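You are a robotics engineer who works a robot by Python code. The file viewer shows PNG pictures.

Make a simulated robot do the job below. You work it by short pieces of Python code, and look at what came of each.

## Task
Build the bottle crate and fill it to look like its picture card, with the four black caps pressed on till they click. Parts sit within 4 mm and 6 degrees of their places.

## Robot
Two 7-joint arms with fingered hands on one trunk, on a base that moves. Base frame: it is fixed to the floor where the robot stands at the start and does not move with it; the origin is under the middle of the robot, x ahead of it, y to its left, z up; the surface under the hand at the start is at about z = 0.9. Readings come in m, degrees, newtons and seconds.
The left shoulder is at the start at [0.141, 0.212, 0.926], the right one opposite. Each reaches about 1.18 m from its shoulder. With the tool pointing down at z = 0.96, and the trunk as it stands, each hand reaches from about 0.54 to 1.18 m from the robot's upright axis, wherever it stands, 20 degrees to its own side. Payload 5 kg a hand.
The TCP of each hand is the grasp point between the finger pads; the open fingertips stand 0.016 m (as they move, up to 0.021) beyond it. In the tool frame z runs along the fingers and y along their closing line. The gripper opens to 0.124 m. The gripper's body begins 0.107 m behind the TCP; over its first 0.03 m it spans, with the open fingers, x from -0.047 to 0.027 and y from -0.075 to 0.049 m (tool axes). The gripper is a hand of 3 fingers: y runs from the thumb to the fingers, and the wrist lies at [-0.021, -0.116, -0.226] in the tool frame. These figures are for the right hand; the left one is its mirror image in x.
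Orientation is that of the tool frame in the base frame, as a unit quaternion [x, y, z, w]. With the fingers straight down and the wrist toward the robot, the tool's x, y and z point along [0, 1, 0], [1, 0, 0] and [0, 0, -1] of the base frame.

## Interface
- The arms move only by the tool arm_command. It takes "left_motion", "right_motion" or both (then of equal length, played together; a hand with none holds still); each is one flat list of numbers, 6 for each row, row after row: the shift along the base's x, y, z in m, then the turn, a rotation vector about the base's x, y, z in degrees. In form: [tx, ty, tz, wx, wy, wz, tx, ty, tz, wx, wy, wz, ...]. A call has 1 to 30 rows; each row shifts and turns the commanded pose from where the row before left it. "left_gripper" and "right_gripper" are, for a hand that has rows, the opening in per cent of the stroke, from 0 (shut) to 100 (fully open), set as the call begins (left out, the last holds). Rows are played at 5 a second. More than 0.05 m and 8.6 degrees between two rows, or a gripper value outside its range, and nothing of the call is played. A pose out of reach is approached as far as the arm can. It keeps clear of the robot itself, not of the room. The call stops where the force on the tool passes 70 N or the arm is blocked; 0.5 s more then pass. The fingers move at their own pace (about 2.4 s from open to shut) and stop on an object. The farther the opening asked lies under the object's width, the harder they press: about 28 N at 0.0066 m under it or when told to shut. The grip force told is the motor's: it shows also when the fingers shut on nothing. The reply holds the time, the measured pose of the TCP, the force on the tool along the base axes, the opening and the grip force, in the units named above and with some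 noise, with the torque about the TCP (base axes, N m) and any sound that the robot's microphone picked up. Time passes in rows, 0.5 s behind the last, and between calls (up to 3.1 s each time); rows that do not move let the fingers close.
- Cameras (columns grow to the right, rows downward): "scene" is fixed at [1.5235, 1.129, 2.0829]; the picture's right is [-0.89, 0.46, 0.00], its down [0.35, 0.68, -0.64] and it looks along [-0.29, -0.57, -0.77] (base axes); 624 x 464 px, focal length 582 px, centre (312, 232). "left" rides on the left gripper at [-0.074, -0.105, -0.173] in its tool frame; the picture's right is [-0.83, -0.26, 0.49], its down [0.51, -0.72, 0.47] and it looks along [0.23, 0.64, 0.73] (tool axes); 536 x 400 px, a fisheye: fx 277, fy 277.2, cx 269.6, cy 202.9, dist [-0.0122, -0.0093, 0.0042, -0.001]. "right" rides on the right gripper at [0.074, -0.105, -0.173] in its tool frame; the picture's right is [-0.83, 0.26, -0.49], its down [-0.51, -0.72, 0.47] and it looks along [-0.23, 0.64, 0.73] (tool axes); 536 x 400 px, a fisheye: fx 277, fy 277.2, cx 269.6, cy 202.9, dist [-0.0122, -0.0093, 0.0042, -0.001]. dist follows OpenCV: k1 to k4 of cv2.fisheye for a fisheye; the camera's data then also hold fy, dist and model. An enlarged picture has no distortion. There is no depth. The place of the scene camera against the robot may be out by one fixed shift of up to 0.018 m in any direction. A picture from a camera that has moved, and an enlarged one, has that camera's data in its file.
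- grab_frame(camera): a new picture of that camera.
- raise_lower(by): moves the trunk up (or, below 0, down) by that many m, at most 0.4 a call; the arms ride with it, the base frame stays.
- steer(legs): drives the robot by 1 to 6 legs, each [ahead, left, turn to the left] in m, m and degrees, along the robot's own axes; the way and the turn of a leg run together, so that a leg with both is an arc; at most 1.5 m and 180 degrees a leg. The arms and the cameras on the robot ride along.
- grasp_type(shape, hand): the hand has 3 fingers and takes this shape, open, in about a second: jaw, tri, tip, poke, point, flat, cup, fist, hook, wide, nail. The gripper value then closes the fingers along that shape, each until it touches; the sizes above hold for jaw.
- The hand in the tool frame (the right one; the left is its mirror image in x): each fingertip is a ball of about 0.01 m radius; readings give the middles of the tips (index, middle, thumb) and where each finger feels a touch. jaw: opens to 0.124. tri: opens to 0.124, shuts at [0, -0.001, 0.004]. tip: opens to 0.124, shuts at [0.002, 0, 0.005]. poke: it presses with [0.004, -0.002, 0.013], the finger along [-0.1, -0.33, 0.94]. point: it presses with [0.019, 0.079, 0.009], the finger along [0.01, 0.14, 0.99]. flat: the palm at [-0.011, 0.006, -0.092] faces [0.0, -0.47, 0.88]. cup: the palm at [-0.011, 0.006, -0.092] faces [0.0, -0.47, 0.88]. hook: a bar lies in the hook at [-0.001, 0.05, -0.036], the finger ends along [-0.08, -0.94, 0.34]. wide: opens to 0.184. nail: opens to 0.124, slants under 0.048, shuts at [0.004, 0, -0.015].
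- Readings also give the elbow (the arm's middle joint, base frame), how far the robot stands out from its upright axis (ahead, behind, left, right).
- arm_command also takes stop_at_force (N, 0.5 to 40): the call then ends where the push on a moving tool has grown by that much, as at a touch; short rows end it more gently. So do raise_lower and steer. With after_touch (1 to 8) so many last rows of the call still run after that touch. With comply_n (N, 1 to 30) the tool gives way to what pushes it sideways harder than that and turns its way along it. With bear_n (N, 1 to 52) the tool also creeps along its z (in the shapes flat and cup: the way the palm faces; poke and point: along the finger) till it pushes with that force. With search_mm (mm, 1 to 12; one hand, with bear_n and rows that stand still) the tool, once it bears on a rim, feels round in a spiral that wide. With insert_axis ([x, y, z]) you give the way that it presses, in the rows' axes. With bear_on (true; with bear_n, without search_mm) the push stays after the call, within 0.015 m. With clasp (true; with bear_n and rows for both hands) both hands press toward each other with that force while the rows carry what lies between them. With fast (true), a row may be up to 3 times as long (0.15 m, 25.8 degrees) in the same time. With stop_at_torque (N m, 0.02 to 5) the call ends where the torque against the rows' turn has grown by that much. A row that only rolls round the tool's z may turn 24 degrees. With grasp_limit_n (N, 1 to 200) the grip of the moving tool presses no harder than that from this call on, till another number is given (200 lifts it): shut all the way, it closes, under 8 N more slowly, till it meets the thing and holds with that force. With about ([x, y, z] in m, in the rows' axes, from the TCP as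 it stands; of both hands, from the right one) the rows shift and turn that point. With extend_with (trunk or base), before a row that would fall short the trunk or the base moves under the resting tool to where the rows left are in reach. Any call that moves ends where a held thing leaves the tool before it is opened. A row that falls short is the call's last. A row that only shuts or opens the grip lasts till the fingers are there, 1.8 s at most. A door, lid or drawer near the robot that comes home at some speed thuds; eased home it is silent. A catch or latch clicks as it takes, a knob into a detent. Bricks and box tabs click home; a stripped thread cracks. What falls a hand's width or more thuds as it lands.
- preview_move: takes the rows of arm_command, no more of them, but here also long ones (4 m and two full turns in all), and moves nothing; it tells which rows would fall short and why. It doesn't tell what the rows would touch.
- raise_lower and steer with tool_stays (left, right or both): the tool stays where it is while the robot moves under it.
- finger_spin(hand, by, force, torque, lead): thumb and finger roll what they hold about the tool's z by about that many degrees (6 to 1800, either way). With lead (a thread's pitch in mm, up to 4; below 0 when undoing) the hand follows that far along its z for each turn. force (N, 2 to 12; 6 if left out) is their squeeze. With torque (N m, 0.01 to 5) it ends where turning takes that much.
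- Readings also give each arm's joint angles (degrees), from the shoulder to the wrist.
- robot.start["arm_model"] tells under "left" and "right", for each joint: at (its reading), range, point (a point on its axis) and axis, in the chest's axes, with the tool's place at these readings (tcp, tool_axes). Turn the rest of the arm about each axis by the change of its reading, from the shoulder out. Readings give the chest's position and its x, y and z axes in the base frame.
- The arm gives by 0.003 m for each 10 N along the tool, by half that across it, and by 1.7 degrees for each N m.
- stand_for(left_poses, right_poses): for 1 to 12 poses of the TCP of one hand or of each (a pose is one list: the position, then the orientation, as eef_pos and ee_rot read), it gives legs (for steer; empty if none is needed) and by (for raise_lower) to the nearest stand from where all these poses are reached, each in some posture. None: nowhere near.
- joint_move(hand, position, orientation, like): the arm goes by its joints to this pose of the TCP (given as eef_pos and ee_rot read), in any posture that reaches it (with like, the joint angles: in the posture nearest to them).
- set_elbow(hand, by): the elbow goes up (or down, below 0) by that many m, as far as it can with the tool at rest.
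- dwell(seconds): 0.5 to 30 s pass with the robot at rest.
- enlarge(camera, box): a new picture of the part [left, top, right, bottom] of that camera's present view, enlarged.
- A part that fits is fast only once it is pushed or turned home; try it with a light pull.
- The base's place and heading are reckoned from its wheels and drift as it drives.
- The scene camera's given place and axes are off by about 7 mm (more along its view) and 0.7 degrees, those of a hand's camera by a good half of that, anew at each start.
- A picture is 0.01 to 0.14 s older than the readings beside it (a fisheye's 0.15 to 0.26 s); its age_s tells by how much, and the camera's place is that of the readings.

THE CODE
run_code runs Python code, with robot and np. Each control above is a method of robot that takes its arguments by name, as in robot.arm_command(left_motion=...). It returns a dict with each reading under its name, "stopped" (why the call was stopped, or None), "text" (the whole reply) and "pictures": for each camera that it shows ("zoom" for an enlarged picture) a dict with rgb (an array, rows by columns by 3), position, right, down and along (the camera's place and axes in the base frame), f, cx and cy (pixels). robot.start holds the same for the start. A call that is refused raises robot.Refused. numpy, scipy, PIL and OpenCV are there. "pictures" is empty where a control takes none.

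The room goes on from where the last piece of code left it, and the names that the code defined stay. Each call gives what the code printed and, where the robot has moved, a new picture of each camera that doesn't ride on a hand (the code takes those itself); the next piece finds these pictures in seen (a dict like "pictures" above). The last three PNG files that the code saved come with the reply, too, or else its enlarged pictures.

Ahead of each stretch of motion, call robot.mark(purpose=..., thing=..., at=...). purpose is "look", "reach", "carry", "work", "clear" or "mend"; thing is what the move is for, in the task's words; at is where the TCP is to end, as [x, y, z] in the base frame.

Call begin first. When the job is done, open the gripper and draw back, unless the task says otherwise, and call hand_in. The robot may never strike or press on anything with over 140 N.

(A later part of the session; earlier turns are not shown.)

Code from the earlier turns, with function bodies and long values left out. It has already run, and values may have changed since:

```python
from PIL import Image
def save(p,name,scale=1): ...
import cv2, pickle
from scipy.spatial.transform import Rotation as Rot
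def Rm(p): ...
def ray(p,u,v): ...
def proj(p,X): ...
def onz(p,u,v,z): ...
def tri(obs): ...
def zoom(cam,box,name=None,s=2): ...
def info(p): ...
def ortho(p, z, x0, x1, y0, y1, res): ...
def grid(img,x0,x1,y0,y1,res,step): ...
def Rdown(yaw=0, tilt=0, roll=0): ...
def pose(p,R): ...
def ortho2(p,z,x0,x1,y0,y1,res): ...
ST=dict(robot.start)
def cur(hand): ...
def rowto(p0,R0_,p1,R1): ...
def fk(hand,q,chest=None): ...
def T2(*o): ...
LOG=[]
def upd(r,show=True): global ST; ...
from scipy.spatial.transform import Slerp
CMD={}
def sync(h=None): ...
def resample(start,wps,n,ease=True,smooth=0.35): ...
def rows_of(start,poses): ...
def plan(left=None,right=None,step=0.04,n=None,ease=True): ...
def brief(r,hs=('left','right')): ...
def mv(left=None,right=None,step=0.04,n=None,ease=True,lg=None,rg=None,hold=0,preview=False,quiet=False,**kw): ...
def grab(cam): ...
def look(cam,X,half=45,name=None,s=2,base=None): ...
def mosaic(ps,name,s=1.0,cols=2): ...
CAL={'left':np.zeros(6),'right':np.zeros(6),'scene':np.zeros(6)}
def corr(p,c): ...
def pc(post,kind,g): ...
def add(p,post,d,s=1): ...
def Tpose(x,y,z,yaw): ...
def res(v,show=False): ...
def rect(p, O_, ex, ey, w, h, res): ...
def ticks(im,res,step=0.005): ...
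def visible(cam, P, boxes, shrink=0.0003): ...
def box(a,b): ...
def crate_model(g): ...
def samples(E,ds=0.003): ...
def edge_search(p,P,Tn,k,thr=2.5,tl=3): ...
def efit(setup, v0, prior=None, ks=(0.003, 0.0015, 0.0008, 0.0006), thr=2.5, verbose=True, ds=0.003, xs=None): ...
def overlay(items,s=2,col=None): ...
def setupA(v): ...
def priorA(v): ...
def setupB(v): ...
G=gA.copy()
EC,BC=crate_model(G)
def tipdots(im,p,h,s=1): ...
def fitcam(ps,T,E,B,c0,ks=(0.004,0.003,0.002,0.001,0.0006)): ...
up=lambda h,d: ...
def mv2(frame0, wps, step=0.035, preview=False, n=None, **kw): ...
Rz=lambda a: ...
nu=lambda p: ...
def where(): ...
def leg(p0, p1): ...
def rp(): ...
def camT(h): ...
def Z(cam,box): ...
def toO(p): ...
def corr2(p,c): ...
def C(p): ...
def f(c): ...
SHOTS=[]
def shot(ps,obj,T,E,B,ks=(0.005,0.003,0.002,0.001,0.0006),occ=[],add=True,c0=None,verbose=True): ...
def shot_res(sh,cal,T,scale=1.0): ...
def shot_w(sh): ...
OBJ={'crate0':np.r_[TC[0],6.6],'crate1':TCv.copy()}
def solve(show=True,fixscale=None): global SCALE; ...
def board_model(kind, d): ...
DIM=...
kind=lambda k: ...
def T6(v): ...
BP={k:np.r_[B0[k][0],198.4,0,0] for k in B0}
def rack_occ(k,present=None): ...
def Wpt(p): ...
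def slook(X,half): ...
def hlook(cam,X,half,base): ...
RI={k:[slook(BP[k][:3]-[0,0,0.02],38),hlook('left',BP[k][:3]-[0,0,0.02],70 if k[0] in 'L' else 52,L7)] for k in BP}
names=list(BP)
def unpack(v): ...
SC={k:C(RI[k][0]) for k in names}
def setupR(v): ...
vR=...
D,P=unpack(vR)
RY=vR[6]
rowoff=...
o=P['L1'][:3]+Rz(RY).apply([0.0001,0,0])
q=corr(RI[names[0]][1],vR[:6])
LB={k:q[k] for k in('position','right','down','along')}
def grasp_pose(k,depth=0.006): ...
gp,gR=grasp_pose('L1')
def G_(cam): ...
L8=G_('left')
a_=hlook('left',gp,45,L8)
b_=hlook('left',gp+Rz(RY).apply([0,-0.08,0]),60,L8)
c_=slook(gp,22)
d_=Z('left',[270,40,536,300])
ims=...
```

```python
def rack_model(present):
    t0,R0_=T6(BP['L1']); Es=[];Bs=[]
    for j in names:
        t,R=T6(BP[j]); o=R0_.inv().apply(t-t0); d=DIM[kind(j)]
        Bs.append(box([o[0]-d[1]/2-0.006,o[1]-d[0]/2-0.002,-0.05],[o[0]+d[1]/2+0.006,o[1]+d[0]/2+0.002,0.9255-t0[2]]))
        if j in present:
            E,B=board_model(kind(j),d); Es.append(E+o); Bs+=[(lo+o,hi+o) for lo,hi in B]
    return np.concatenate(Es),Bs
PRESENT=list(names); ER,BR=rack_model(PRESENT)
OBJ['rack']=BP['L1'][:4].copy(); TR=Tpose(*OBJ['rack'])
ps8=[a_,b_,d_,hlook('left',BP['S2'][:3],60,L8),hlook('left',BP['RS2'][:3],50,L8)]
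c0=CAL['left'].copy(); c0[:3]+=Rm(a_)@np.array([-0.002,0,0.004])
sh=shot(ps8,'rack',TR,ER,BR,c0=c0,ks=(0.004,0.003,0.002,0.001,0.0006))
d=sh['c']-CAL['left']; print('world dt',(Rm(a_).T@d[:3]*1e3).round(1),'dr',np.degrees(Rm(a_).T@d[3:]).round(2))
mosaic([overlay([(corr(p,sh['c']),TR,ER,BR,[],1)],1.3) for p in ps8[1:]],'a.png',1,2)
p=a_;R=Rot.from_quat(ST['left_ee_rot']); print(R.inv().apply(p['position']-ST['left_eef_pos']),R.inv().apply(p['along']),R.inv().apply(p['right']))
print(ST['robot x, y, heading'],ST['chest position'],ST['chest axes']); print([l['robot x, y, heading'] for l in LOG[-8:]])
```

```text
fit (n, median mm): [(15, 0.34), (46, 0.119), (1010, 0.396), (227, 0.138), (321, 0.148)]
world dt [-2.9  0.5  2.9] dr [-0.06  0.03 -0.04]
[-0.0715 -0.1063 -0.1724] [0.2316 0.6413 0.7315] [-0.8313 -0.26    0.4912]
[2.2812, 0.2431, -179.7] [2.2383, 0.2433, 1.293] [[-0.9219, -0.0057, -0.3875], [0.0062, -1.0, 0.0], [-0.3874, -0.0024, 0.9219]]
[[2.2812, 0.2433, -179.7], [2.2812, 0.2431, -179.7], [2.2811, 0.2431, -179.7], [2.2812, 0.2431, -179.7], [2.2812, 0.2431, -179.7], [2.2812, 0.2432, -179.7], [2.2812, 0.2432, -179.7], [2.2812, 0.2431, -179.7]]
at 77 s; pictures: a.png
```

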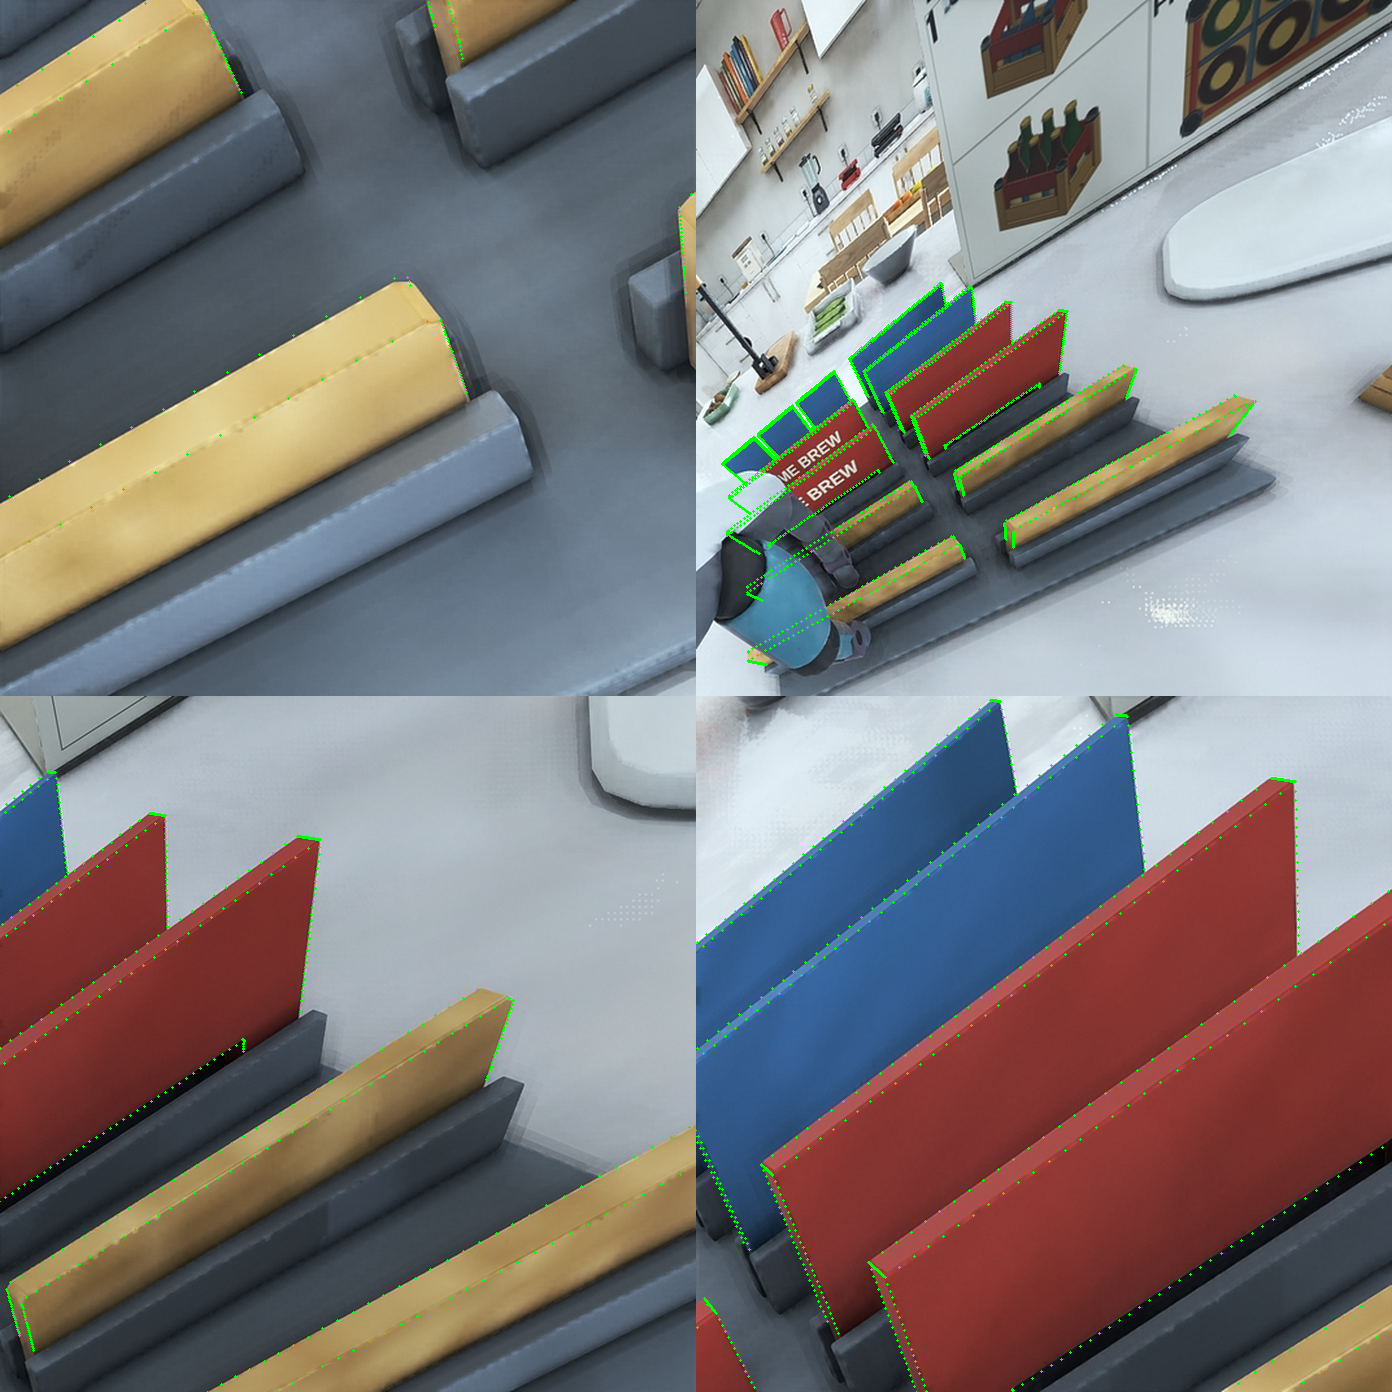

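```python
def touch(h='left'): print(' tips',ST[h+'_fingertips'],'touch',ST.get(h+'_touch'))
d=gR.apply([0,-0.0025,0])
r=mv(left=up('left',d),n=1,hold=4,lg=0,grasp_limit_n=26); touch()
```

```text
t=78.4 stopped=None
 left p=[1.6406, -0.1462, 0.94] F=[-1.7, 0.2, 2.2] T=[-0.01, 0.03, 0.01] w=0.0102 g=5.3 q=[58.4, 71.4, -44.1, 122.8, 40.5, -75.2, 65.4] elb=[2.0987, -0.4142, 1.1592]
  * left_mean force: [-0.1, -0.17, 0.82]
  * left_touch: [[-0.008, 0.0092, 0.0118], [0.0154, 0.0077, 0.0126], [0.0003, -0.012, 0.0105]]
  * right_mean force: [-0.14, -0.18, 0.04]
  * left joints allow a turn about the tool's z of: [230.0, -100.0]
 tips [[-0.0085, 0.0102, 0.0057], [0.0158, 0.0132, 0.0049], [0.0, -0.017, 0.0027]] touch [[-0.008, 0.0092, 0.0118], [0.0154, 0.0077, 0.0126], [0.0003, -0.012, 0.0105]]
at 78 s; pictures: scene
```

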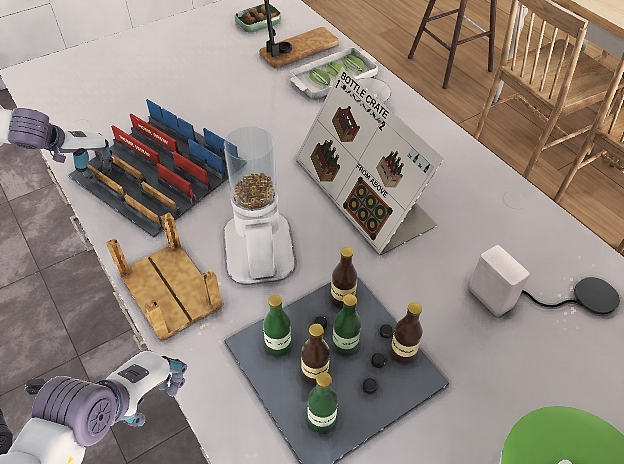

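```python
L8=G_('left')
a_=hlook('left',gp,45,L8); c_=slook(gp,15); e_=hlook('right',gp,15,G_('right'))
mosaic([a_,c_,e_],'a.png',1.1,3)
```

```text
at 78 s; pictures: none, as the robot has not moved
```

View /workdir/runs/start0/a.png

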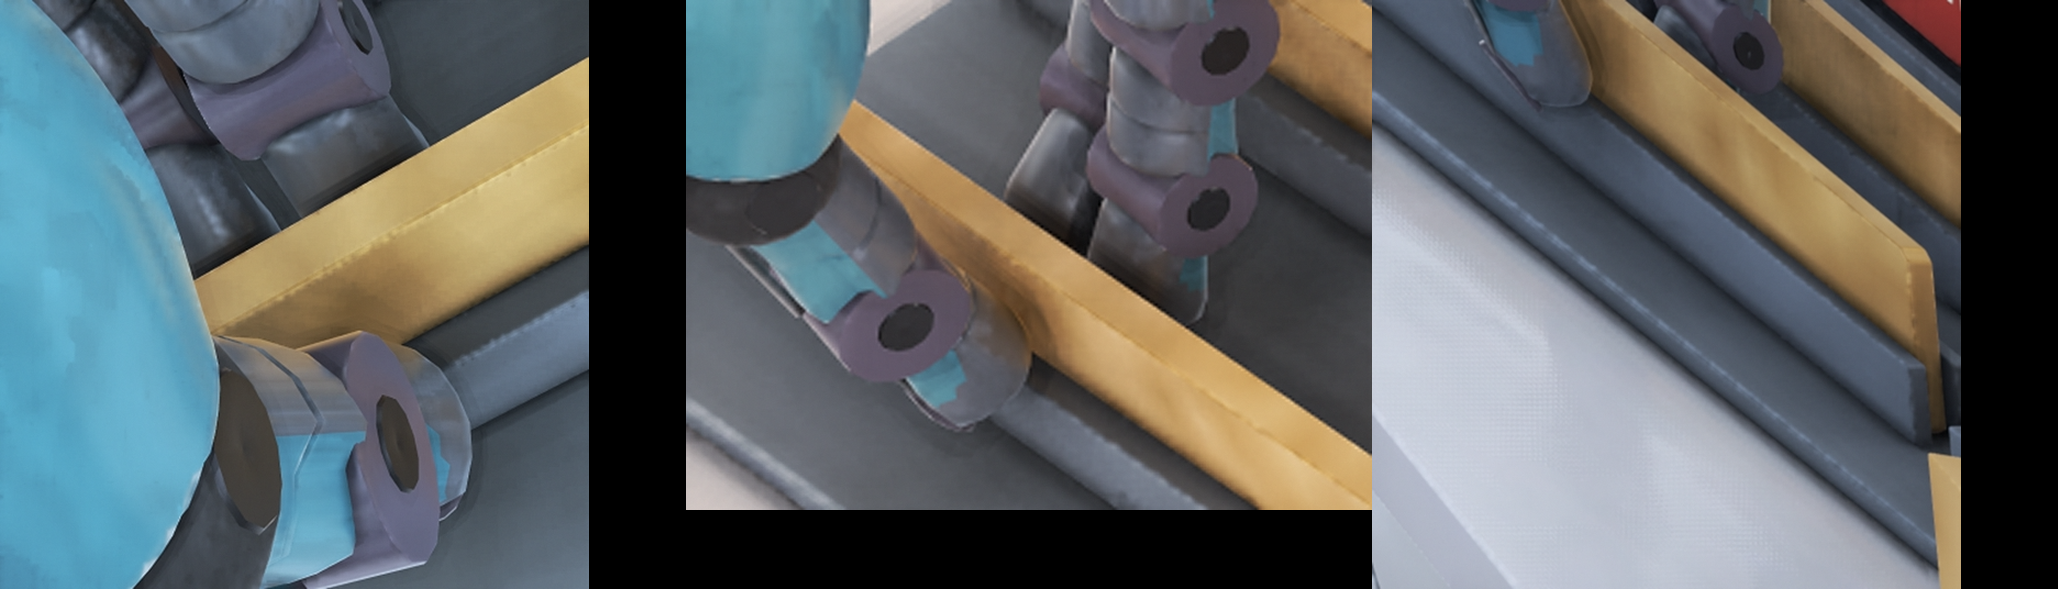

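```python
robot.mark(purpose='carry',thing='long wooden slat',at=[1.565,0.284,0.946])
r=mv(left=up('left',[0,0,0.004]),n=2,hold=1,ease=False); touch()
```

```text
t=79.5 stopped=None
 left p=[1.6414, -0.1462, 0.9422] F=[-1.6, -1.5, -0.3] T=[-0.02, 0.09, 0.01] w=0.0054 g=11.8 q=[58.6, 71.4, -44.0, 122.9, 40.8, -75.5, 65.2] elb=[2.0994, -0.4123, 1.1607]
  * left_touch: [[-0.0077, 0.0031, 0.0043], [0.0205, 0.0068, 0.0139], [0.0, -0.0045, 0.0031]]
  * left joints allow a turn about the tool's z of: [230.0, -100.0]
 tips [[-0.0081, 0.0105, 0.0061], [0.0143, 0.011, 0.005], [-0.0002, -0.0141, 0.0029]] touch [[-0.0077, 0.0031, 0.0043], [0.0205, 0.0068, 0.0139], [0.0, -0.0045, 0.0031]]
at 79 s; pictures: scene
```

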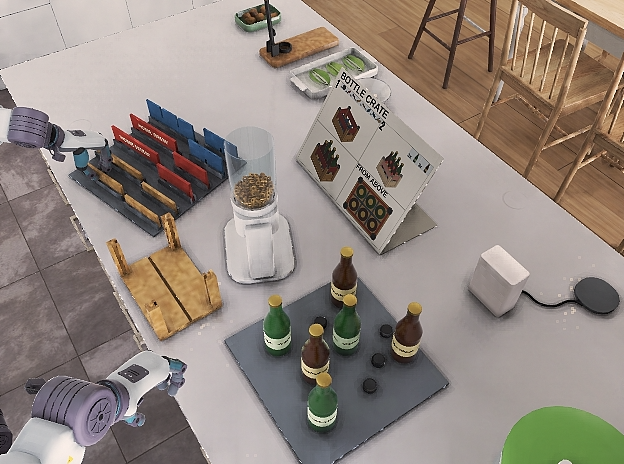

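```python
r=mv(left=up('left',[0,0,0.028]),n=3,stop_at_force=6); touch()
```

```text
t=81.1 stopped=None
 left p=[1.6423, -0.1443, 0.9726] F=[-0.2, -0.3, -0.6] T=[0.04, -0.01, 0.03] w=0.0034 g=25.2 q=[60.5, 71.8, -42.5, 123.8, 43.4, -77.9, 64.2] elb=[2.0955, -0.4141, 1.1664]
  * left_touch: [[-0.0093, 0.0029, 0.0035], [0.0152, 0.0016, 0.0033], [0.0004, -0.0052, 0.0028]]
  * left joints allow a turn about the tool's z of: [230.0, -100.0]
 tips [[-0.0088, 0.0083, 0.0043], [0.0157, 0.0091, 0.0048], [0.0012, -0.0127, 0.003]] touch [[-0.0093, 0.0029, 0.0035], [0.0152, 0.0016, 0.0033], [0.0004, -0.0052, 0.0028]]
at 81 s; pictures: scene
```

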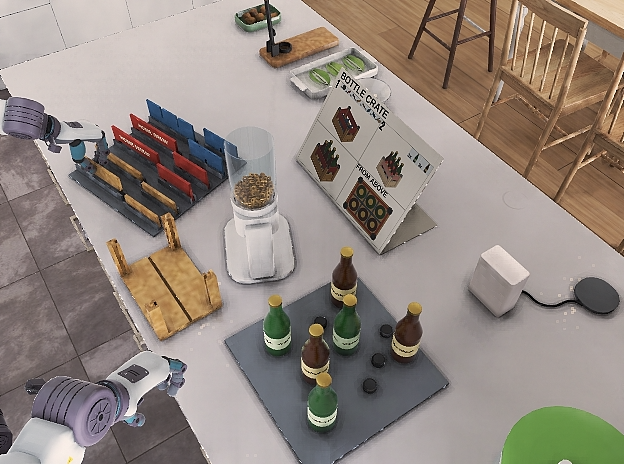

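```python
def capsules(h):
    P,R=cur(h); tips=np.array(ST[h+'_fingertips']); m=1 if h=='left' else -1; cs=[]
    for t_ in tips[:2]:
        y=t_[1]; pts=[t_,[t_[0],y+0.010,-0.014],[t_[0],0.026+0.75*y,-0.04],[t_[0],0.033,-0.095]]
        cs+=[(pts[0],pts[1],0.0105),(pts[1],pts[2],0.014),(pts[2],pts[3],0.015)]
    t_=tips[2]; y=t_[1]; pts=[t_,[0,y-0.009,-0.02],[0,-0.036+0.55*y,-0.052],[0,-0.052,-0.11]]
    cs+=[(pts[0],pts[1],0.0125),(pts[1],pts[2],0.015),(pts[2],pts[3],0.023)]
    cs+=[([0.004*m,0.025,-0.105],[0.015*m,-0.07,-0.18],0.035),([0.015*m,-0.07,-0.19],[0.021*m,-0.116,-0.226],0.042)]
    return [(P+R.apply(a),P+R.apply(b),r_) for a,b,r_ in cs]
def cap_vis(cam,P,cs):
    vis=np.ones(len(P),bool); D=P-cam; L=np.linalg.norm(D,axis=1); U=D/L[:,None]
    for a,b,r_ in cs:
        for s_ in np.linspace(0,1,7):
            c=a+(b-a)*s_-cam; tt=U@c; d2=c@c-tt**2
            vis&=~((d2<r_**2)&(tt>0)&(tt<L+0.004))
    return vis
CAPS=[]
_es=edge_search
def edge_search(p,P,Tn,k,thr=2.5,tl=3):
    ok,found,n,st=_es(p,P,Tn,k,thr,tl)
    if CAPS: ok&=cap_vis(p['position'],P,CAPS)
    return ok,found,n,st
def overlay(items,s=2,caps=True):
    p=items[0][0]; im=np.array(Image.fromarray(p['rgb']).resize((int(p['rgb'].shape[1]*s),int(p['rgb'].shape[0]*s)),Image.LANCZOS))
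    cols=[(0,255,0),(0,255,255),(255,0,255),(255,255,0)]
    for k,it in enumerate(items):
        p,(t,R),E,B,occ,wt=it
        cnt=np.maximum(2,(np.linalg.norm(E[:,1]-E[:,0],axis=1)/0.0015).astype(int))
        ids=np.repeat(np.arange(len(E)),cnt); ts=np.concatenate([np.linspace(0,1,c) for c in cnt])
        Pl=E[ids,0]+(E[ids,1]-E[ids,0])*ts[:,None]; P=t+R.apply(Pl); vis=visible(R.inv().apply(p['position']-t),Pl,B)
        for t2,R2,B2 in occ: vis&=visible(R2.inv().apply(p['position']-t2),R2.inv().apply(P-t2),B2,shrink=-0.0005)
        vis&=((P-p['position'])@p['along'])>0.02
        if CAPS and caps: vis&=cap_vis(p['position'],P,CAPS)
        for u,v_ in proj(p,P[vis])*s-0.5:
            if abs(u)<5000 and abs(v_)<5000: cv2.circle(im,(int(round(u)),int(round(v_))),1,cols[k%4],-1)
    return im
def p6(t,R): return np.r_[t,R.as_euler('ZYX',degrees=True)]
def measure(kd,b0,imgs,ref,refmodel,refpose,free_ref=False,ks=(0.004,0.0025,0.0015,0.001,0.0006),cl0=None,show='a.png',sb=(0.003,3),thr=2.0,dims=None,s=1.1,cols=3,addshot=False):
    """board pose (6) with left/right camera corrections; the scene camera is fixed"""
    global CAPS
    CAPS=capsules('left')+capsules('right')
    Er,Br=refmodel; d0=np.array(DIM[kd]) if kd else None
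    c0={'left':CAL['left'].copy() if cl0 is None else cl0,'right':CAL['right'].copy()}
    di=dims or []
    v0=np.r_[b0,c0['left'],c0['right'],refpose[[0,1,3]],[d0[i] for i in di]]
    Sc={id(p):C(p) for p in imgs if p['cam']=='scene'}
    M0=board_model(kd,d0) if kd else None
    def su(v):
        T=T6(v[:6]); Tr=Tpose(v[18],v[19],refpose[2],v[20]); out=[]; base={}
        if di:
            d=d0.copy(); d[di]=v[21:]; E,B=board_model(kd,d)
        elif kd: E,B=M0
        for p in imgs:
            if p['cam']=='scene': q=Sc[id(p)]
            else:
                if p['cam'] not in base:
                    q=corr(p,v[6:12] if p['cam']=='left' else v[12:18]); base[p['cam']]={k:q[k] for k in('position','right','down','along')}
                q={**p,**base[p['cam']]}
            out.append((q,Tr,Er,Br,[(T[0],T[1],B)] if kd else [],0.7))
            if kd: out.append((q,T,E,B,[(Tr[0],Tr[1],Br)],1.0))
        return out
    sg=np.r_[[sb[0]]*3,[sb[1]]*3,[0.002]*3,[0.003]*3,[0.002]*3,[0.003]*3,([0.003,0.003,1.0] if free_ref else [1e-5,1e-5,1e-3]),[0.002]*len(di)]
    v=efit(su,v0,lambda v:(v-v0)/sg,ks=ks,thr=thr,xs=sg if free_ref else np.maximum(sg,1e-4),verbose=False)
    its=su(v); n=2 if kd else 1
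    if show: mosaic([overlay(its[n*i:n*i+n],s) for i in range(len(imgs))],show,1,cols)
    o={'b':v[:6],'cl':v[6:12],'cr':v[12:18],'ref':np.array([v[18],v[19],refpose[2],v[20]]),'sd':efit.sd,'dims':v[21:]}
    print('n pts',[0 if m is None else len(m[0]) for m in efit.M])
    for h,c in(('left',o['cl']),('right',o['cr'])):
        ps=[p for p in imgs if p['cam']==h]
        if ps:
            d=c-CAL[h]; print(' ',h,'cam err mm',(Rm(ps[0]).T@d[:3]*1e3).round(1),'deg',np.degrees(Rm(ps[0]).T@d[3:]).round(2))
            o[h]=corr(ps[0],c)
    if kd: print('  board',o['b'],'sd',(o['sd'][:3]*1e3).round(2),o['sd'][3:6].round(2),o['dims'])
    if free_ref: print('  ref',o['ref'],'moved',(o['ref']-refpose)*[1e3,1e3,1e3,1])
    return o
# nominal hand-eye (tool frame), from the spec and the readings
def handeye(h):
    m=1 if h=='right' else -1
    al=np.array([-0.2326*m,0.6410,0.7314]); rt=np.array([-0.8299,0.2612*m,-0.4929*m]); al/=np.linalg.norm(al); rt-=al*(rt@al); rt/=np.linalg.norm(rt)
    p={'position':np.array([0.0743*m,-0.1048,-0.1728]),'right':rt,'down':np.cross(al,rt),'along':al}
    return corr(p,CAL[h])
def tool_from_cam(h,q):
    he=handeye(h); R=Rm(q).T@Rm(he); return q['position']-R@he['position'],Rot.from_matrix(R)
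PRESENT.remove('L1'); ER,BR=rack_model(PRESENT)
Lb_=G_('left'); P,R=cur('left')
b0=np.r_[BP['L1'][:3]+[0.001,0,0.032],RY,0,0]; ax=Rz(RY).apply([0,1,0])
imgs=[hlook('left',b0[:3]-ax*0.02-[0,0,0.02],55,Lb_),hlook('left',b0[:3]-ax*0.08-[0,0,0.02],55,Lb_),hlook('left',BP['RS1'][:3],70,Lb_),slook(b0[:3]-[0,0,0.02],34),hlook('right',b0[:3]-[0,0,0.02],22,G_('right'))]
c0=CAL['left'].copy(); c0[:3]+=Rm(Lb_)@np.array([-0.002,0,0.002])
o=measure('L',b0,imgs,'rack',(ER,BR),OBJ['rack'],cl0=c0,dims=[2])
tp,tR=tool_from_cam('left',o['left']); print('tool',tp,'reading',P,'cmd',CMD['left'][0],(tR*CMD['left'][1].inv()).as_rotvec(degrees=True))
T=T6(o['b']); print('in tool',tR.inv().apply(T[0]-tp),(T[1]*Rdown(0)*tR.inv()).as_rotvec(degrees=True))
```

```text
n pts [3, 29, 27, 34, 358, 0, 99, 70, 45, 50]
  left cam err mm [-1.8  0.2  0.8] deg [ 0.02  0.17 -0.01]
  right cam err mm [ 0.6  0.2 -3.3] deg [0.03 0.16 0.08]
  board [  1.638   -0.1458   0.9786 197.4413   2.9662  -1.537 ] sd [0.12 0.1  0.24] [0.08 0.13 0.12] [0.043]
tool [ 1.6414 -0.1459  0.9722] reading [ 1.6423 -0.1443  0.9726] cmd [ 1.6418 -0.1451  0.9743] [ 0.2614  0.0879 -0.3771]
in tool [-0.0011  0.0032 -0.0064] [ 2.0926 -2.4571  0.0678]
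at 81 s; pictures: none, as the robot has not moved
```

View /workdir/runs/start0/a.png

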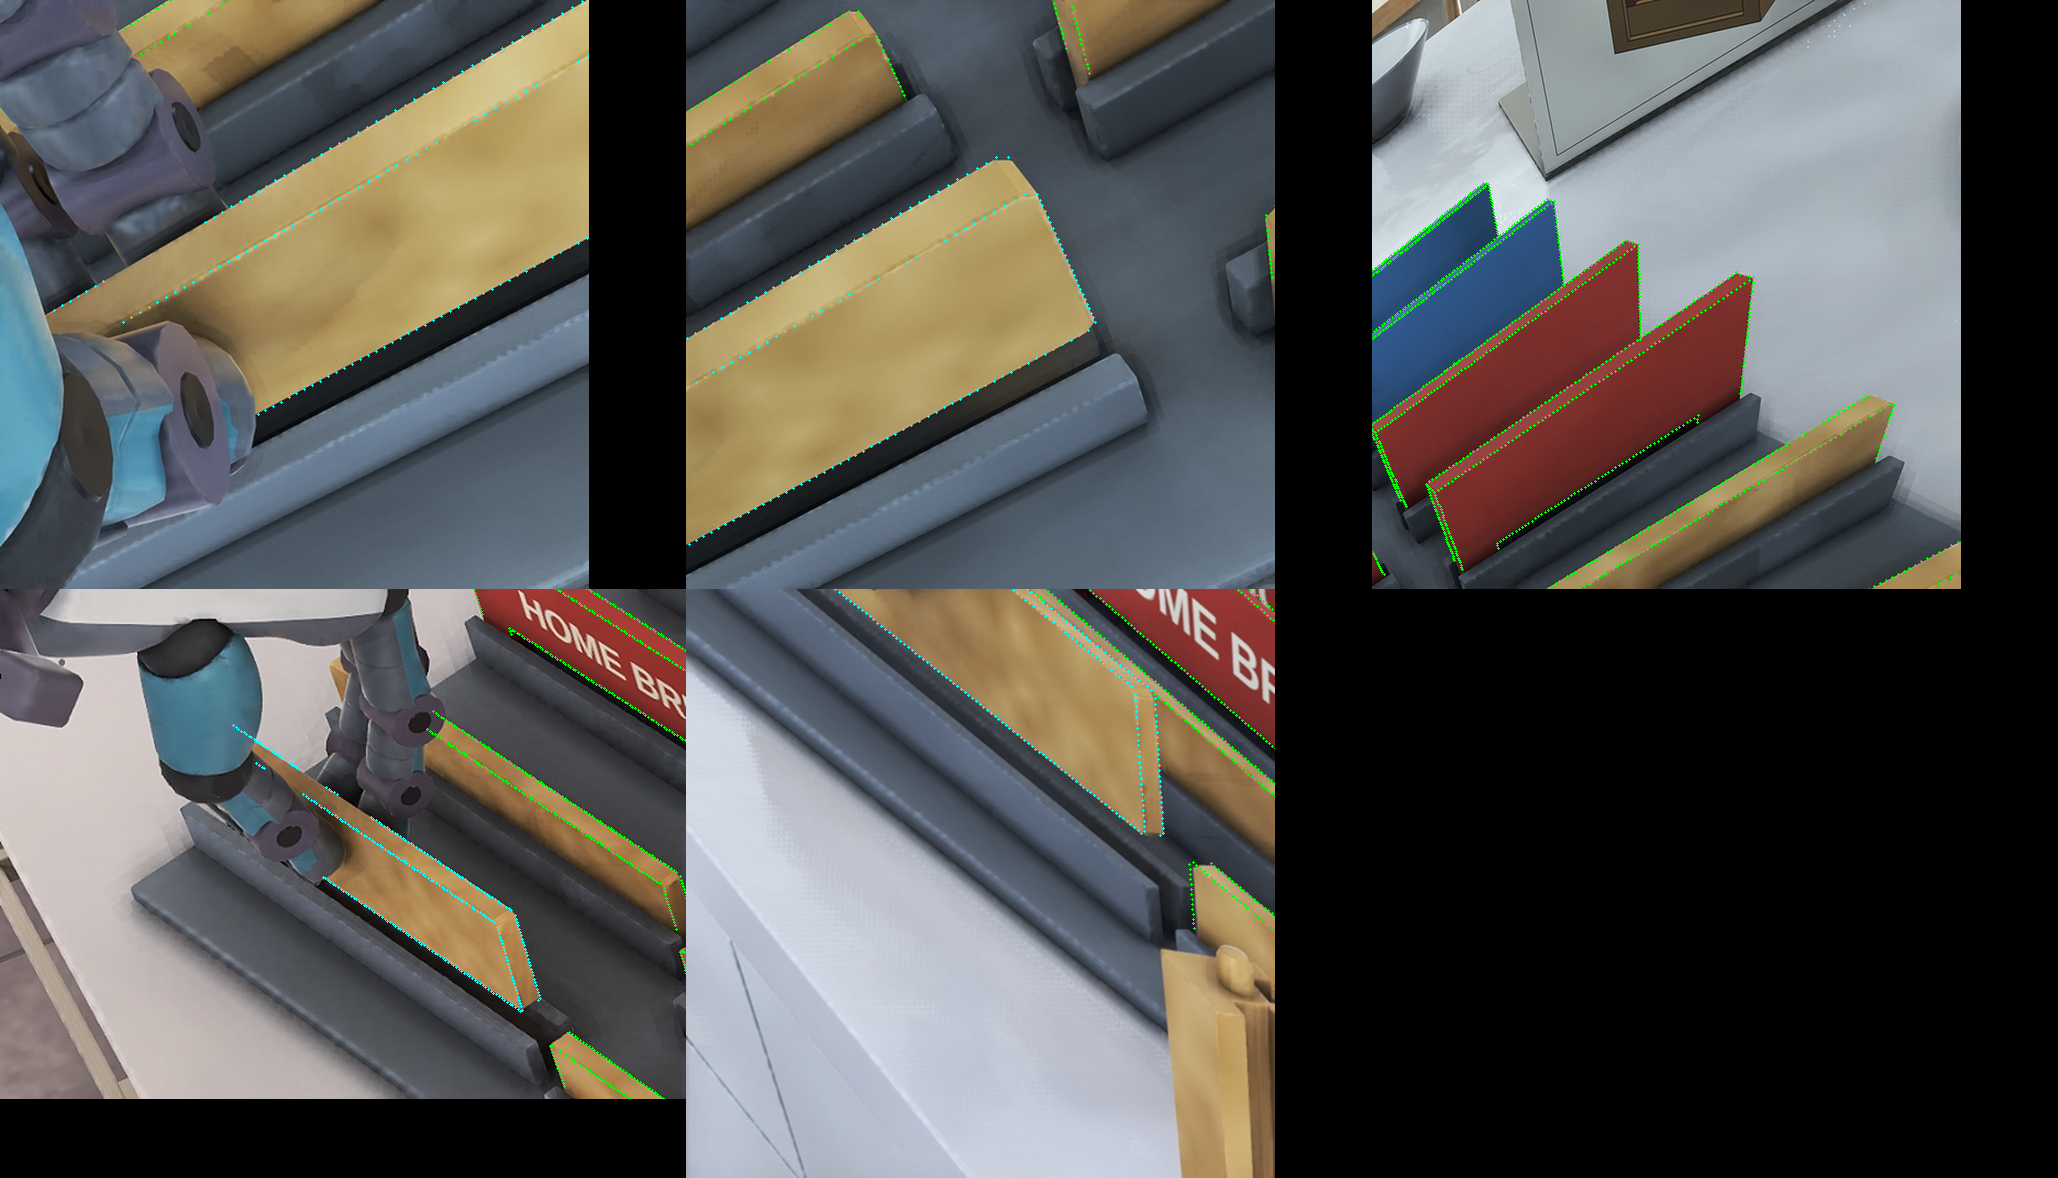

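```python
DIM['L'][2]=DIM['S'][2]=0.0428
def addshot(cam,p,q,obj,refpose,sd=(0.0004,0.06)):
    t,R=Tpose(*refpose)
    SHOTS.append({'cam':cam,'p':{k:v for k,v in p.items() if k!='rgb'},'obj':obj,'pos':R.inv().apply(q['position']-t),'R':Rm(q)@R.as_matrix(),'cov':np.diag(np.r_[[sd[0]]*3,[np.radians(sd[1])]*3]**2)})
addshot('left',imgs[0],o['left'],'rack',OBJ['rack'])
addshot('left',RI['L1'][1],{**RI['L1'][1],**LB},'rack',OBJ['rack'])
addshot('scene',imgs[3],C(imgs[3]),'rack',OBJ['rack'],sd=(0.0002,0.005))
# rail height
t0,R0_=Tpose(*OBJ['rack'])
def rail(v):
    z,w0,w1,l=v; E=[([s*w,-l,z],[s*w,l,z]) for s in(1,-1) for w in(w0,w1)]+[([s*w0,-l,z],[s*w1,-l,z]) for s in(1,-1)]
    return np.array(E),[box([s*w0,-l,-0.05],[s*w1,l,z]) for s in(1,-1)]
qs=[{**p,**{k:o['left'][k] for k in('position','right','down','along')}} for p in imgs[:2]]+[C(imgs[3]),{**imgs[4],**{k:o['right'][k] for k in('position','right','down','along')}}]
Tb=T6(o['b']); Bb=board_model('L',DIM['L'])[1]
vr=efit(lambda v:[(q,(t0,R0_),*rail(v),[(Tb[0],Tb[1],Bb)],1) for q in qs],[-0.021,0.0046,0.0106,0.098],thr=1.5,ks=(0.003,0.002,0.001,0.0006)); print('rail',vr,t0[2]+vr[0])
PIN=[]
def addpin(o,h='left'):
    tp,tR=tool_from_cam(h,o[h]); T=T6(o['b']); tc=np.array(ST[h+'_touch'])
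    y=(tc[:2,1].mean()+tc[2,1])/2; z=tc[:,2].mean()
    w=tp+tR.apply([0,y,z]); l=T[1].inv().apply(w-T[0]); l[0]=0; w2=T[0]+T[1].apply(l)
    PIN.append((h,Rm(o[h])@(w2-o[h]['position']),y)); print('pin err mm',(tR.inv().apply(w2-tp)[1]-y)*1e3)
addpin(o)
def pinres(Cc,Ob):
    out=[]
    for h,pc_,y in PIN:
        old=CAL[h]; CAL[h]=Cc[h]; he=handeye(h); CAL[h]=old
        out.append(((he['position']+Rm(he).T@pc_)[1]-y)/0.0007)
    return np.array(out)
EXTRA=[pinres]
BPL={k:Tpose(*OBJ['rack'])[1].inv().apply(BP[k][:3]-OBJ['rack'][:3]) for k in BP}
def updBP():
    t,R=Tpose(*OBJ['rack'])
    for k in BP: BP[k]=np.r_[t+R.apply(BPL[k]),OBJ['rack'][3],0,0]
rk0=OBJ['rack'].copy(); solve(); updBP(); print(OBJ['rack']-rk0)
```

```text
fit (n, median mm): [(16, 0.045), (21, 0.068), (38, 0.144), (23, 0.056)]
rail [-0.0188  0.0069  0.0124  0.099 ] 0.9295167130894189
pin err mm 4.188328051113549
left [ 1.2 -3.3  6.3] [-0.14 -0.57  0.08] sd [1.9 1.6 2.3] [0.06 0.06 0.08]
right [ 0.2  1.6 -5.1] [-0.27  0.32 -0.35] sd [2.  1.7 2.3] [0.07 0.07 0.08]
scene [-13.4  -1.4  -0.2] [-0.29  0.86  0.19] sd [1.9 2.2 2.6] [0.01 0.06 0.07]
scale 0.9960552216179753 0.0006989809207414217
{'crate0': array([0.6505, 0.1274, 0.9015, 6.657 ]), 'crate1': array([  1.6388,   0.2871,   0.9025, 181.7281]), 'rack': array([  1.6445,  -0.1445,   0.9496, 197.9606])}
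  right crate0 [ 0.5 -1.4 -1.2] [-0.   0.1  0.1]
  left crate0 [-1.1 -0.   0.2] [-0.01  0.05  0.18]
  left crate0 [ 0.7  0.3 -1.8] [ 0.01 -0.    0.11]
  right crate0 [-1.1  0.5  0.7] [-0.07 -0.15 -0.06]
  right crate0 [ 0.8 -0.1  1.4] [-0.1   0.03  0.02]
  left crate0 [ 0.9 -0.   0.4] [-0.15 -0.09 -0.19]
  left crate1 [ 0.6 -0.7  0.9] [-0.07  0.    0.02]
  right crate1 [ 0.5  1.3 -0. ] [ 0.05 -0.04 -0.03]
  right crate1 [-1.3 -0.2 -0.4] [ 0.1   0.06 -0.06]
  scene crate1 [-0.  -0.1 -0.1] [-0.  0.  0.]
  left rack [-1.  -2.1 -0.8] [-0.01 -0.04  0.06]
  left rack [-0.3 -0.   0.3] [ 0.09 -0.02 -0.06]
  left rack [0.2 1.  0.4] [ 0.13 -0.04 -0.09]
  scene rack [0.  0.1 0. ] [-0. -0. -0.]
[0.0051 0.0014 0.0013 0.1774]
at 81 s; pictures: none, as the robot has not moved
```

```python
def comp(A,B): return (A[0]+A[1].apply(B[0]),A[1]*B[1])
def inv(A): return (-A[1].inv().apply(A[0]),A[1].inv())
def inhand(o,h='left'):
    T=tool_from_cam(h,o[h]); r_=comp(inv(T),T6(o['b'])); return r_
def showin(IH): print('in tool',(IH[0]*1e3).round(1),(IH[1]*Rdown(0)).as_rotvec(degrees=True).round(2))
IH=inhand(o); showin(IH)
def offset(h='left',n=1):
    P,R=cur(h); return P-CMD[h][0],R*CMD[h][1].inv()
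OFF={'left':(np.array([0,0.0002,-0.002]),Rot.from_rotvec([0.2,0.1,-0.25],degrees=True))}
def cmd_for(T,h='left'): return (T[0]-OFF[h][0],OFF[h][1].inv()*T[1])
H_=G[3]; WX=G[0]-G[2]/2; WY=G[1]-G[2]/2
def place(X,Y,ztop,yaw=0,ref=None):
    t,R=Tpose(*(OBJ['crate1'] if ref is None else ref)); return (t+R.apply([X,Y,ztop]),R*Rz(yaw))
Bh=place(WX,0,H_+0.011+DIM['L'][2]); Th=cmd_for(comp(Bh,inv(IH))); print(Bh[0],Th[0])
def mid(R0_,R1,f): return Slerp([0,1],Rot.concatenate([R0_,R1]))([f])[0]
R0_=CMD['left'][1]
w=[(np.array([1.635,-0.115,1.04]),mid(R0_,Th[1],0.2)),(np.array([1.595,0.04,1.105]),mid(R0_,Th[1],0.7)),(Th[0]+[0,-0.03,0.03],Th[1]),(Th[0]+[0,0,0.012],Th[1]),Th]
mv(left=w,preview=True,step=0.035)
robot.mark(purpose='carry',thing='long wooden slat',at=list(map(float,Th[0]-[0,0,0.12])))
r=mv(left=w,step=0.035)
```

```text
in tool [-2.  -0.5 -8.6] [ 2.91 -1.29 -0.24]
[1.5689 0.285  1.0795] [1.5681 0.2826 1.0731]
preview n=16: every row is in reach
left fingertips at the last pose, as now bent (base frame): [[1.559, 0.291, 1.066], [1.56, 0.266, 1.067], [1.582, 0.283, 1.067]]
t=84.8 stopped=None
 left p=[1.5677, 0.2823, 1.0713] F=[-0.1, -0.4, 0.0] T=[0.0, 0.0, -0.02] w=0.0024 g=25.8 q=[87.8, 21.7, -60.7, 111.6, 32.5, -105.4, 65.9] elb=[1.7992, -0.1208, 1.1102]
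  * left_touch: [[-0.0094, 0.0024, 0.0038], [0.0168, 0.0019, 0.0043], [0.0005, -0.0068, 0.003]]
  * left joints allow a turn about the tool's z of: [240.0, -100.0]
at 85 s; pictures: scene
```

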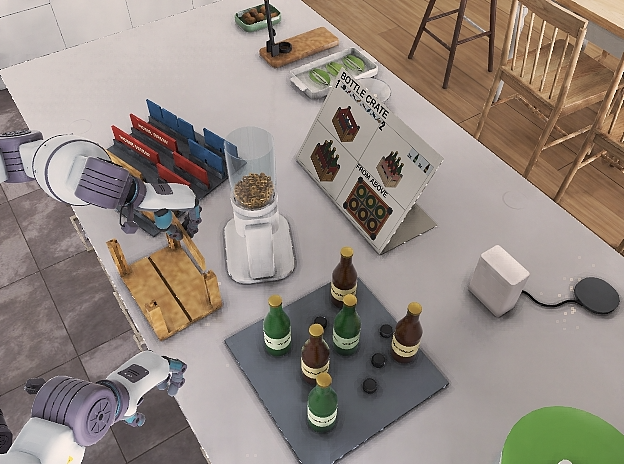

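```python
def crate_now():
    Es=[EC];Bs=list(BC)
    for kd,X,Y,zt,yaw in PLACED:
        E,B=board_model(kd,DIM[kd]); o_=np.array([X,Y,zt]); R=Rz(yaw)
        Bs+=[box(R.apply(lo)+o_,R.apply(hi)+o_) for lo,hi in B]
    return np.concatenate(Es),Bs
PLACED=[]
def views(kd,Bt,extra=True):
    Lb_=G_('left');Rb_=G_('right'); t,R=Bt; d=DIM[kd]; L=d[0]; H=d[2]; tc,Rc=Tpose(*OBJ['crate1'])
    e=lambda s_,z:t+R.apply([0,s_*L/2,-z*H])
    im=[hlook('left',e(-0.85,0.7),55,Lb_),hlook('left',e(0.1,0.7),70,Lb_),hlook('left',tc+[0,0,0.06],110,Lb_),slook(e(-0.75,0.8),22),slook(e(0.75,0.8),22),slook(tc+[0,0,0.08],62),hlook('right',e(-0.8,0.8),30,Rb_),hlook('right',e(0.8,0.8),30,Rb_),hlook('right',tc+[0,0,0.08],85,Rb_)]
    return im
def rel(o,X,Y,yaw,kd):
    Tt=place(X,Y,0,yaw,o['ref']); r_=comp(inv(Tt),T6(o['b'])); d=DIM[kd]
    ends=[r_[0]+r_[1].apply([0,s_*d[0]/2,-d[2]]) for s_ in(1,-1)]
    print('rel: bottom ends (mm) ',[(e*1e3-[0,s_*d[0]*500,0]).round(2) for e,s_ in zip(ends,(1,-1))],'rot',r_[1].as_rotvec(degrees=True).round(2)); return r_
def meas(kd,X,Y,yaw=0,Bt=None,**kw):
    if Bt is None: Bt=comp((CMD['left'][0]+OFF['left'][0],OFF['left'][1]*CMD['left'][1]),IH)
    im=views(kd,Bt); o=measure(kd,p6(*Bt),im,'crate1',crate_now(),OBJ['crate1'],free_ref=True,s=1.0,**kw); o['imgs']=im
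    o['rel']=rel(o,X,Y,yaw,kd); showin(inhand(o))
    T=tool_from_cam('left',o['left']); print('tool-cmd',((T[0]-CMD['left'][0])*1e3).round(1),(T[1]*CMD['left'][1].inv()).as_rotvec(degrees=True).round(2),' reading-cmd',(offset()[0]*1e3).round(1),offset()[1].as_rotvec(degrees=True).round(2))
    return o
o=meas('L',WX,0,show='m1.png')
```

```text
n pts [187, 31, 49, 28, 525, 49, 68, 53, 27, 25, 587, 77, 33, 54, 199, 38, 681, 88]
  left cam err mm [-0.9  1.1  0.8] deg [-0.12 -0.17 -0.01]
  right cam err mm [3.3 3.  0. ] deg [-0.07 -0.17 -0.01]
  board [   1.5708    0.2838    1.0815 -179.4063    0.9586    2.0902] sd [0.03 0.05 0.05] [0.02 0.04 0.04] []
  ref [  1.6389   0.2871   0.9025 181.6724] moved [ 0.0886 -0.0166  0.     -0.0557]
rel: bottom ends (mm)  [array([ -0.52,   2.78, 139.75]), array([ -4.26,   2.94, 132.74])] rot [ 2.1   0.94 -1.1 ]
in tool [-0.7 -1.6 -9.8] [3.46 0.3  1.13]
tool-cmd [ 0.8  0.2 -1.3] [-0.27 -0.28 -0.08]  reading-cmd [-0.4 -0.3 -1.8] [-0.24 -0.04 -0.03]
at 85 s; pictures: m1.png
```

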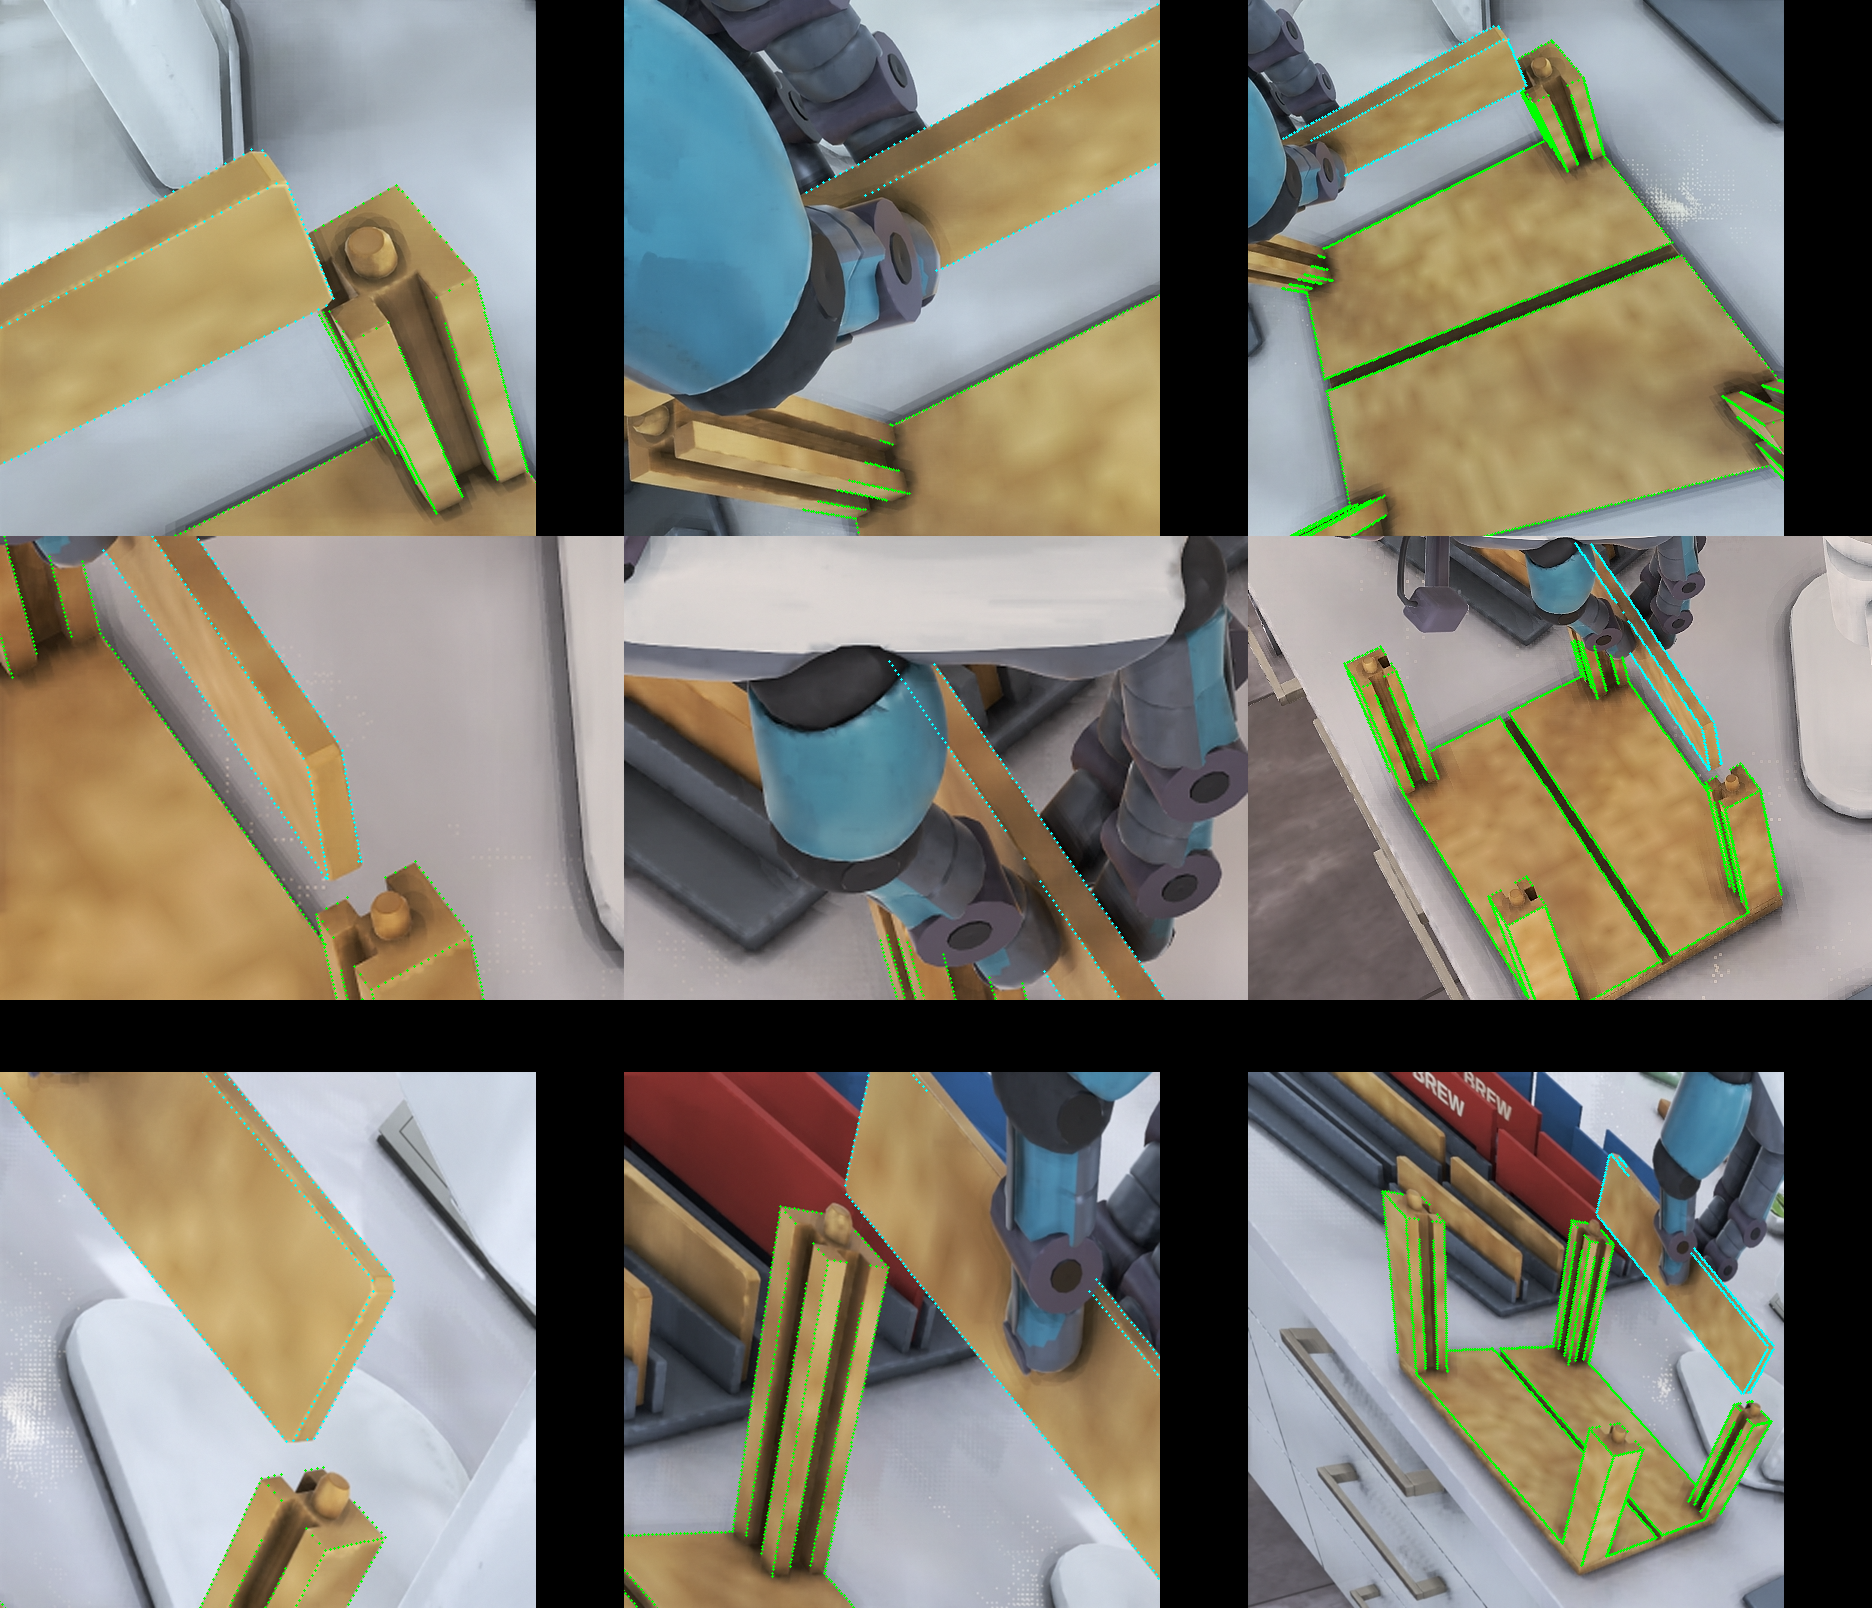

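```python
def servo(o,X,Y,ztop,yaw=0):
    Tt=place(X,Y,ztop,yaw,o['ref']); D=comp(Tt,inv(T6(o['b']))); return comp(D,CMD['left']),Tt
addshot('left',o['imgs'][0],o['left'],'crate1',o['ref']); addpin(o)
Tn,Bt=servo(o,WX,0,H_+0.0025+DIM['L'][2])
r=mv(left=[(Tn[0]+[0,0,0.005],Tn[1]),Tn],n=3)
```

```text
pin err mm -0.03068674698401613
t=85.7 stopped=None
 left p=[1.566, 0.2833, 1.0598] F=[-0.5, -0.3, -0.1] T=[-0.04, 0.02, -0.02] w=0.0024 g=25.8 q=[86.1, 22.3, -60.4, 112.3, 30.7, -103.5, 67.6] elb=[1.809, -0.1267, 1.0999]
  * left_touch: [[-0.0092, 0.0025, 0.0044], [0.0169, 0.0034, 0.0044], [0.0008, -0.0064, 0.0033]]
  * left joints allow a turn about the tool's z of: [240.0, -90.0]
at 86 s; pictures: scene
```

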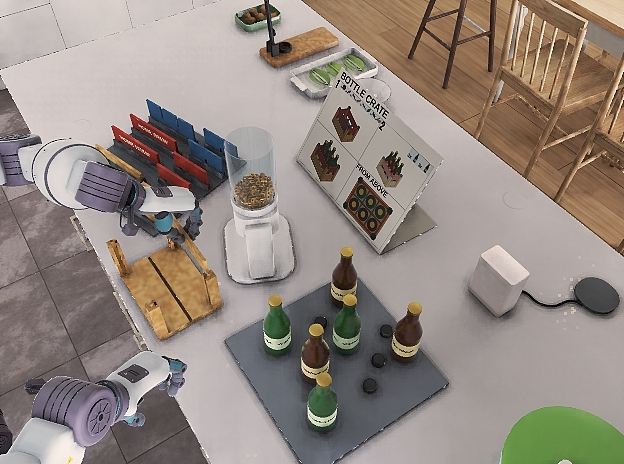

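```python
o=meas('L',WX,0,Bt=Bt,show='m2.png',ks=(0.0025,0.0015,0.001,0.0006))
```

```text
n pts [190, 31, 33, 28, 393, 49, 71, 54, 17, 28, 562, 82, 49, 51, 194, 40, 664, 87]
  left cam err mm [-0.3  2.9  1.9] deg [-0.14 -0.06 -0.05]
  right cam err mm [ 3.9  2.9 -0.4] deg [-0.13 -0.07 -0.02]
  board [   1.5694    0.285     1.0715 -178.4344   -0.2087   -0.2574] sd [0.02 0.05 0.05] [0.02 0.04 0.04] []
  ref [  1.6389   0.2873   0.9025 181.6458] moved [ 0.1162  0.1682  0.     -0.0823]
rel: bottom ends (mm)  [array([ -0.08,   0.09, 125.82]), array([ -0.35,   0.1 , 126.68])] rot [-0.26 -0.21 -0.08]
in tool [-0.8 -1.3 -9.2] [3.46 0.27 1.09]
tool-cmd [ 1.3  0.2 -0.2] [-0.05 -0.08 -0.23]  reading-cmd [-0.2 -0.7 -2.8] [-0.12  0.06 -0.05]
at 86 s; pictures: m2.png
```

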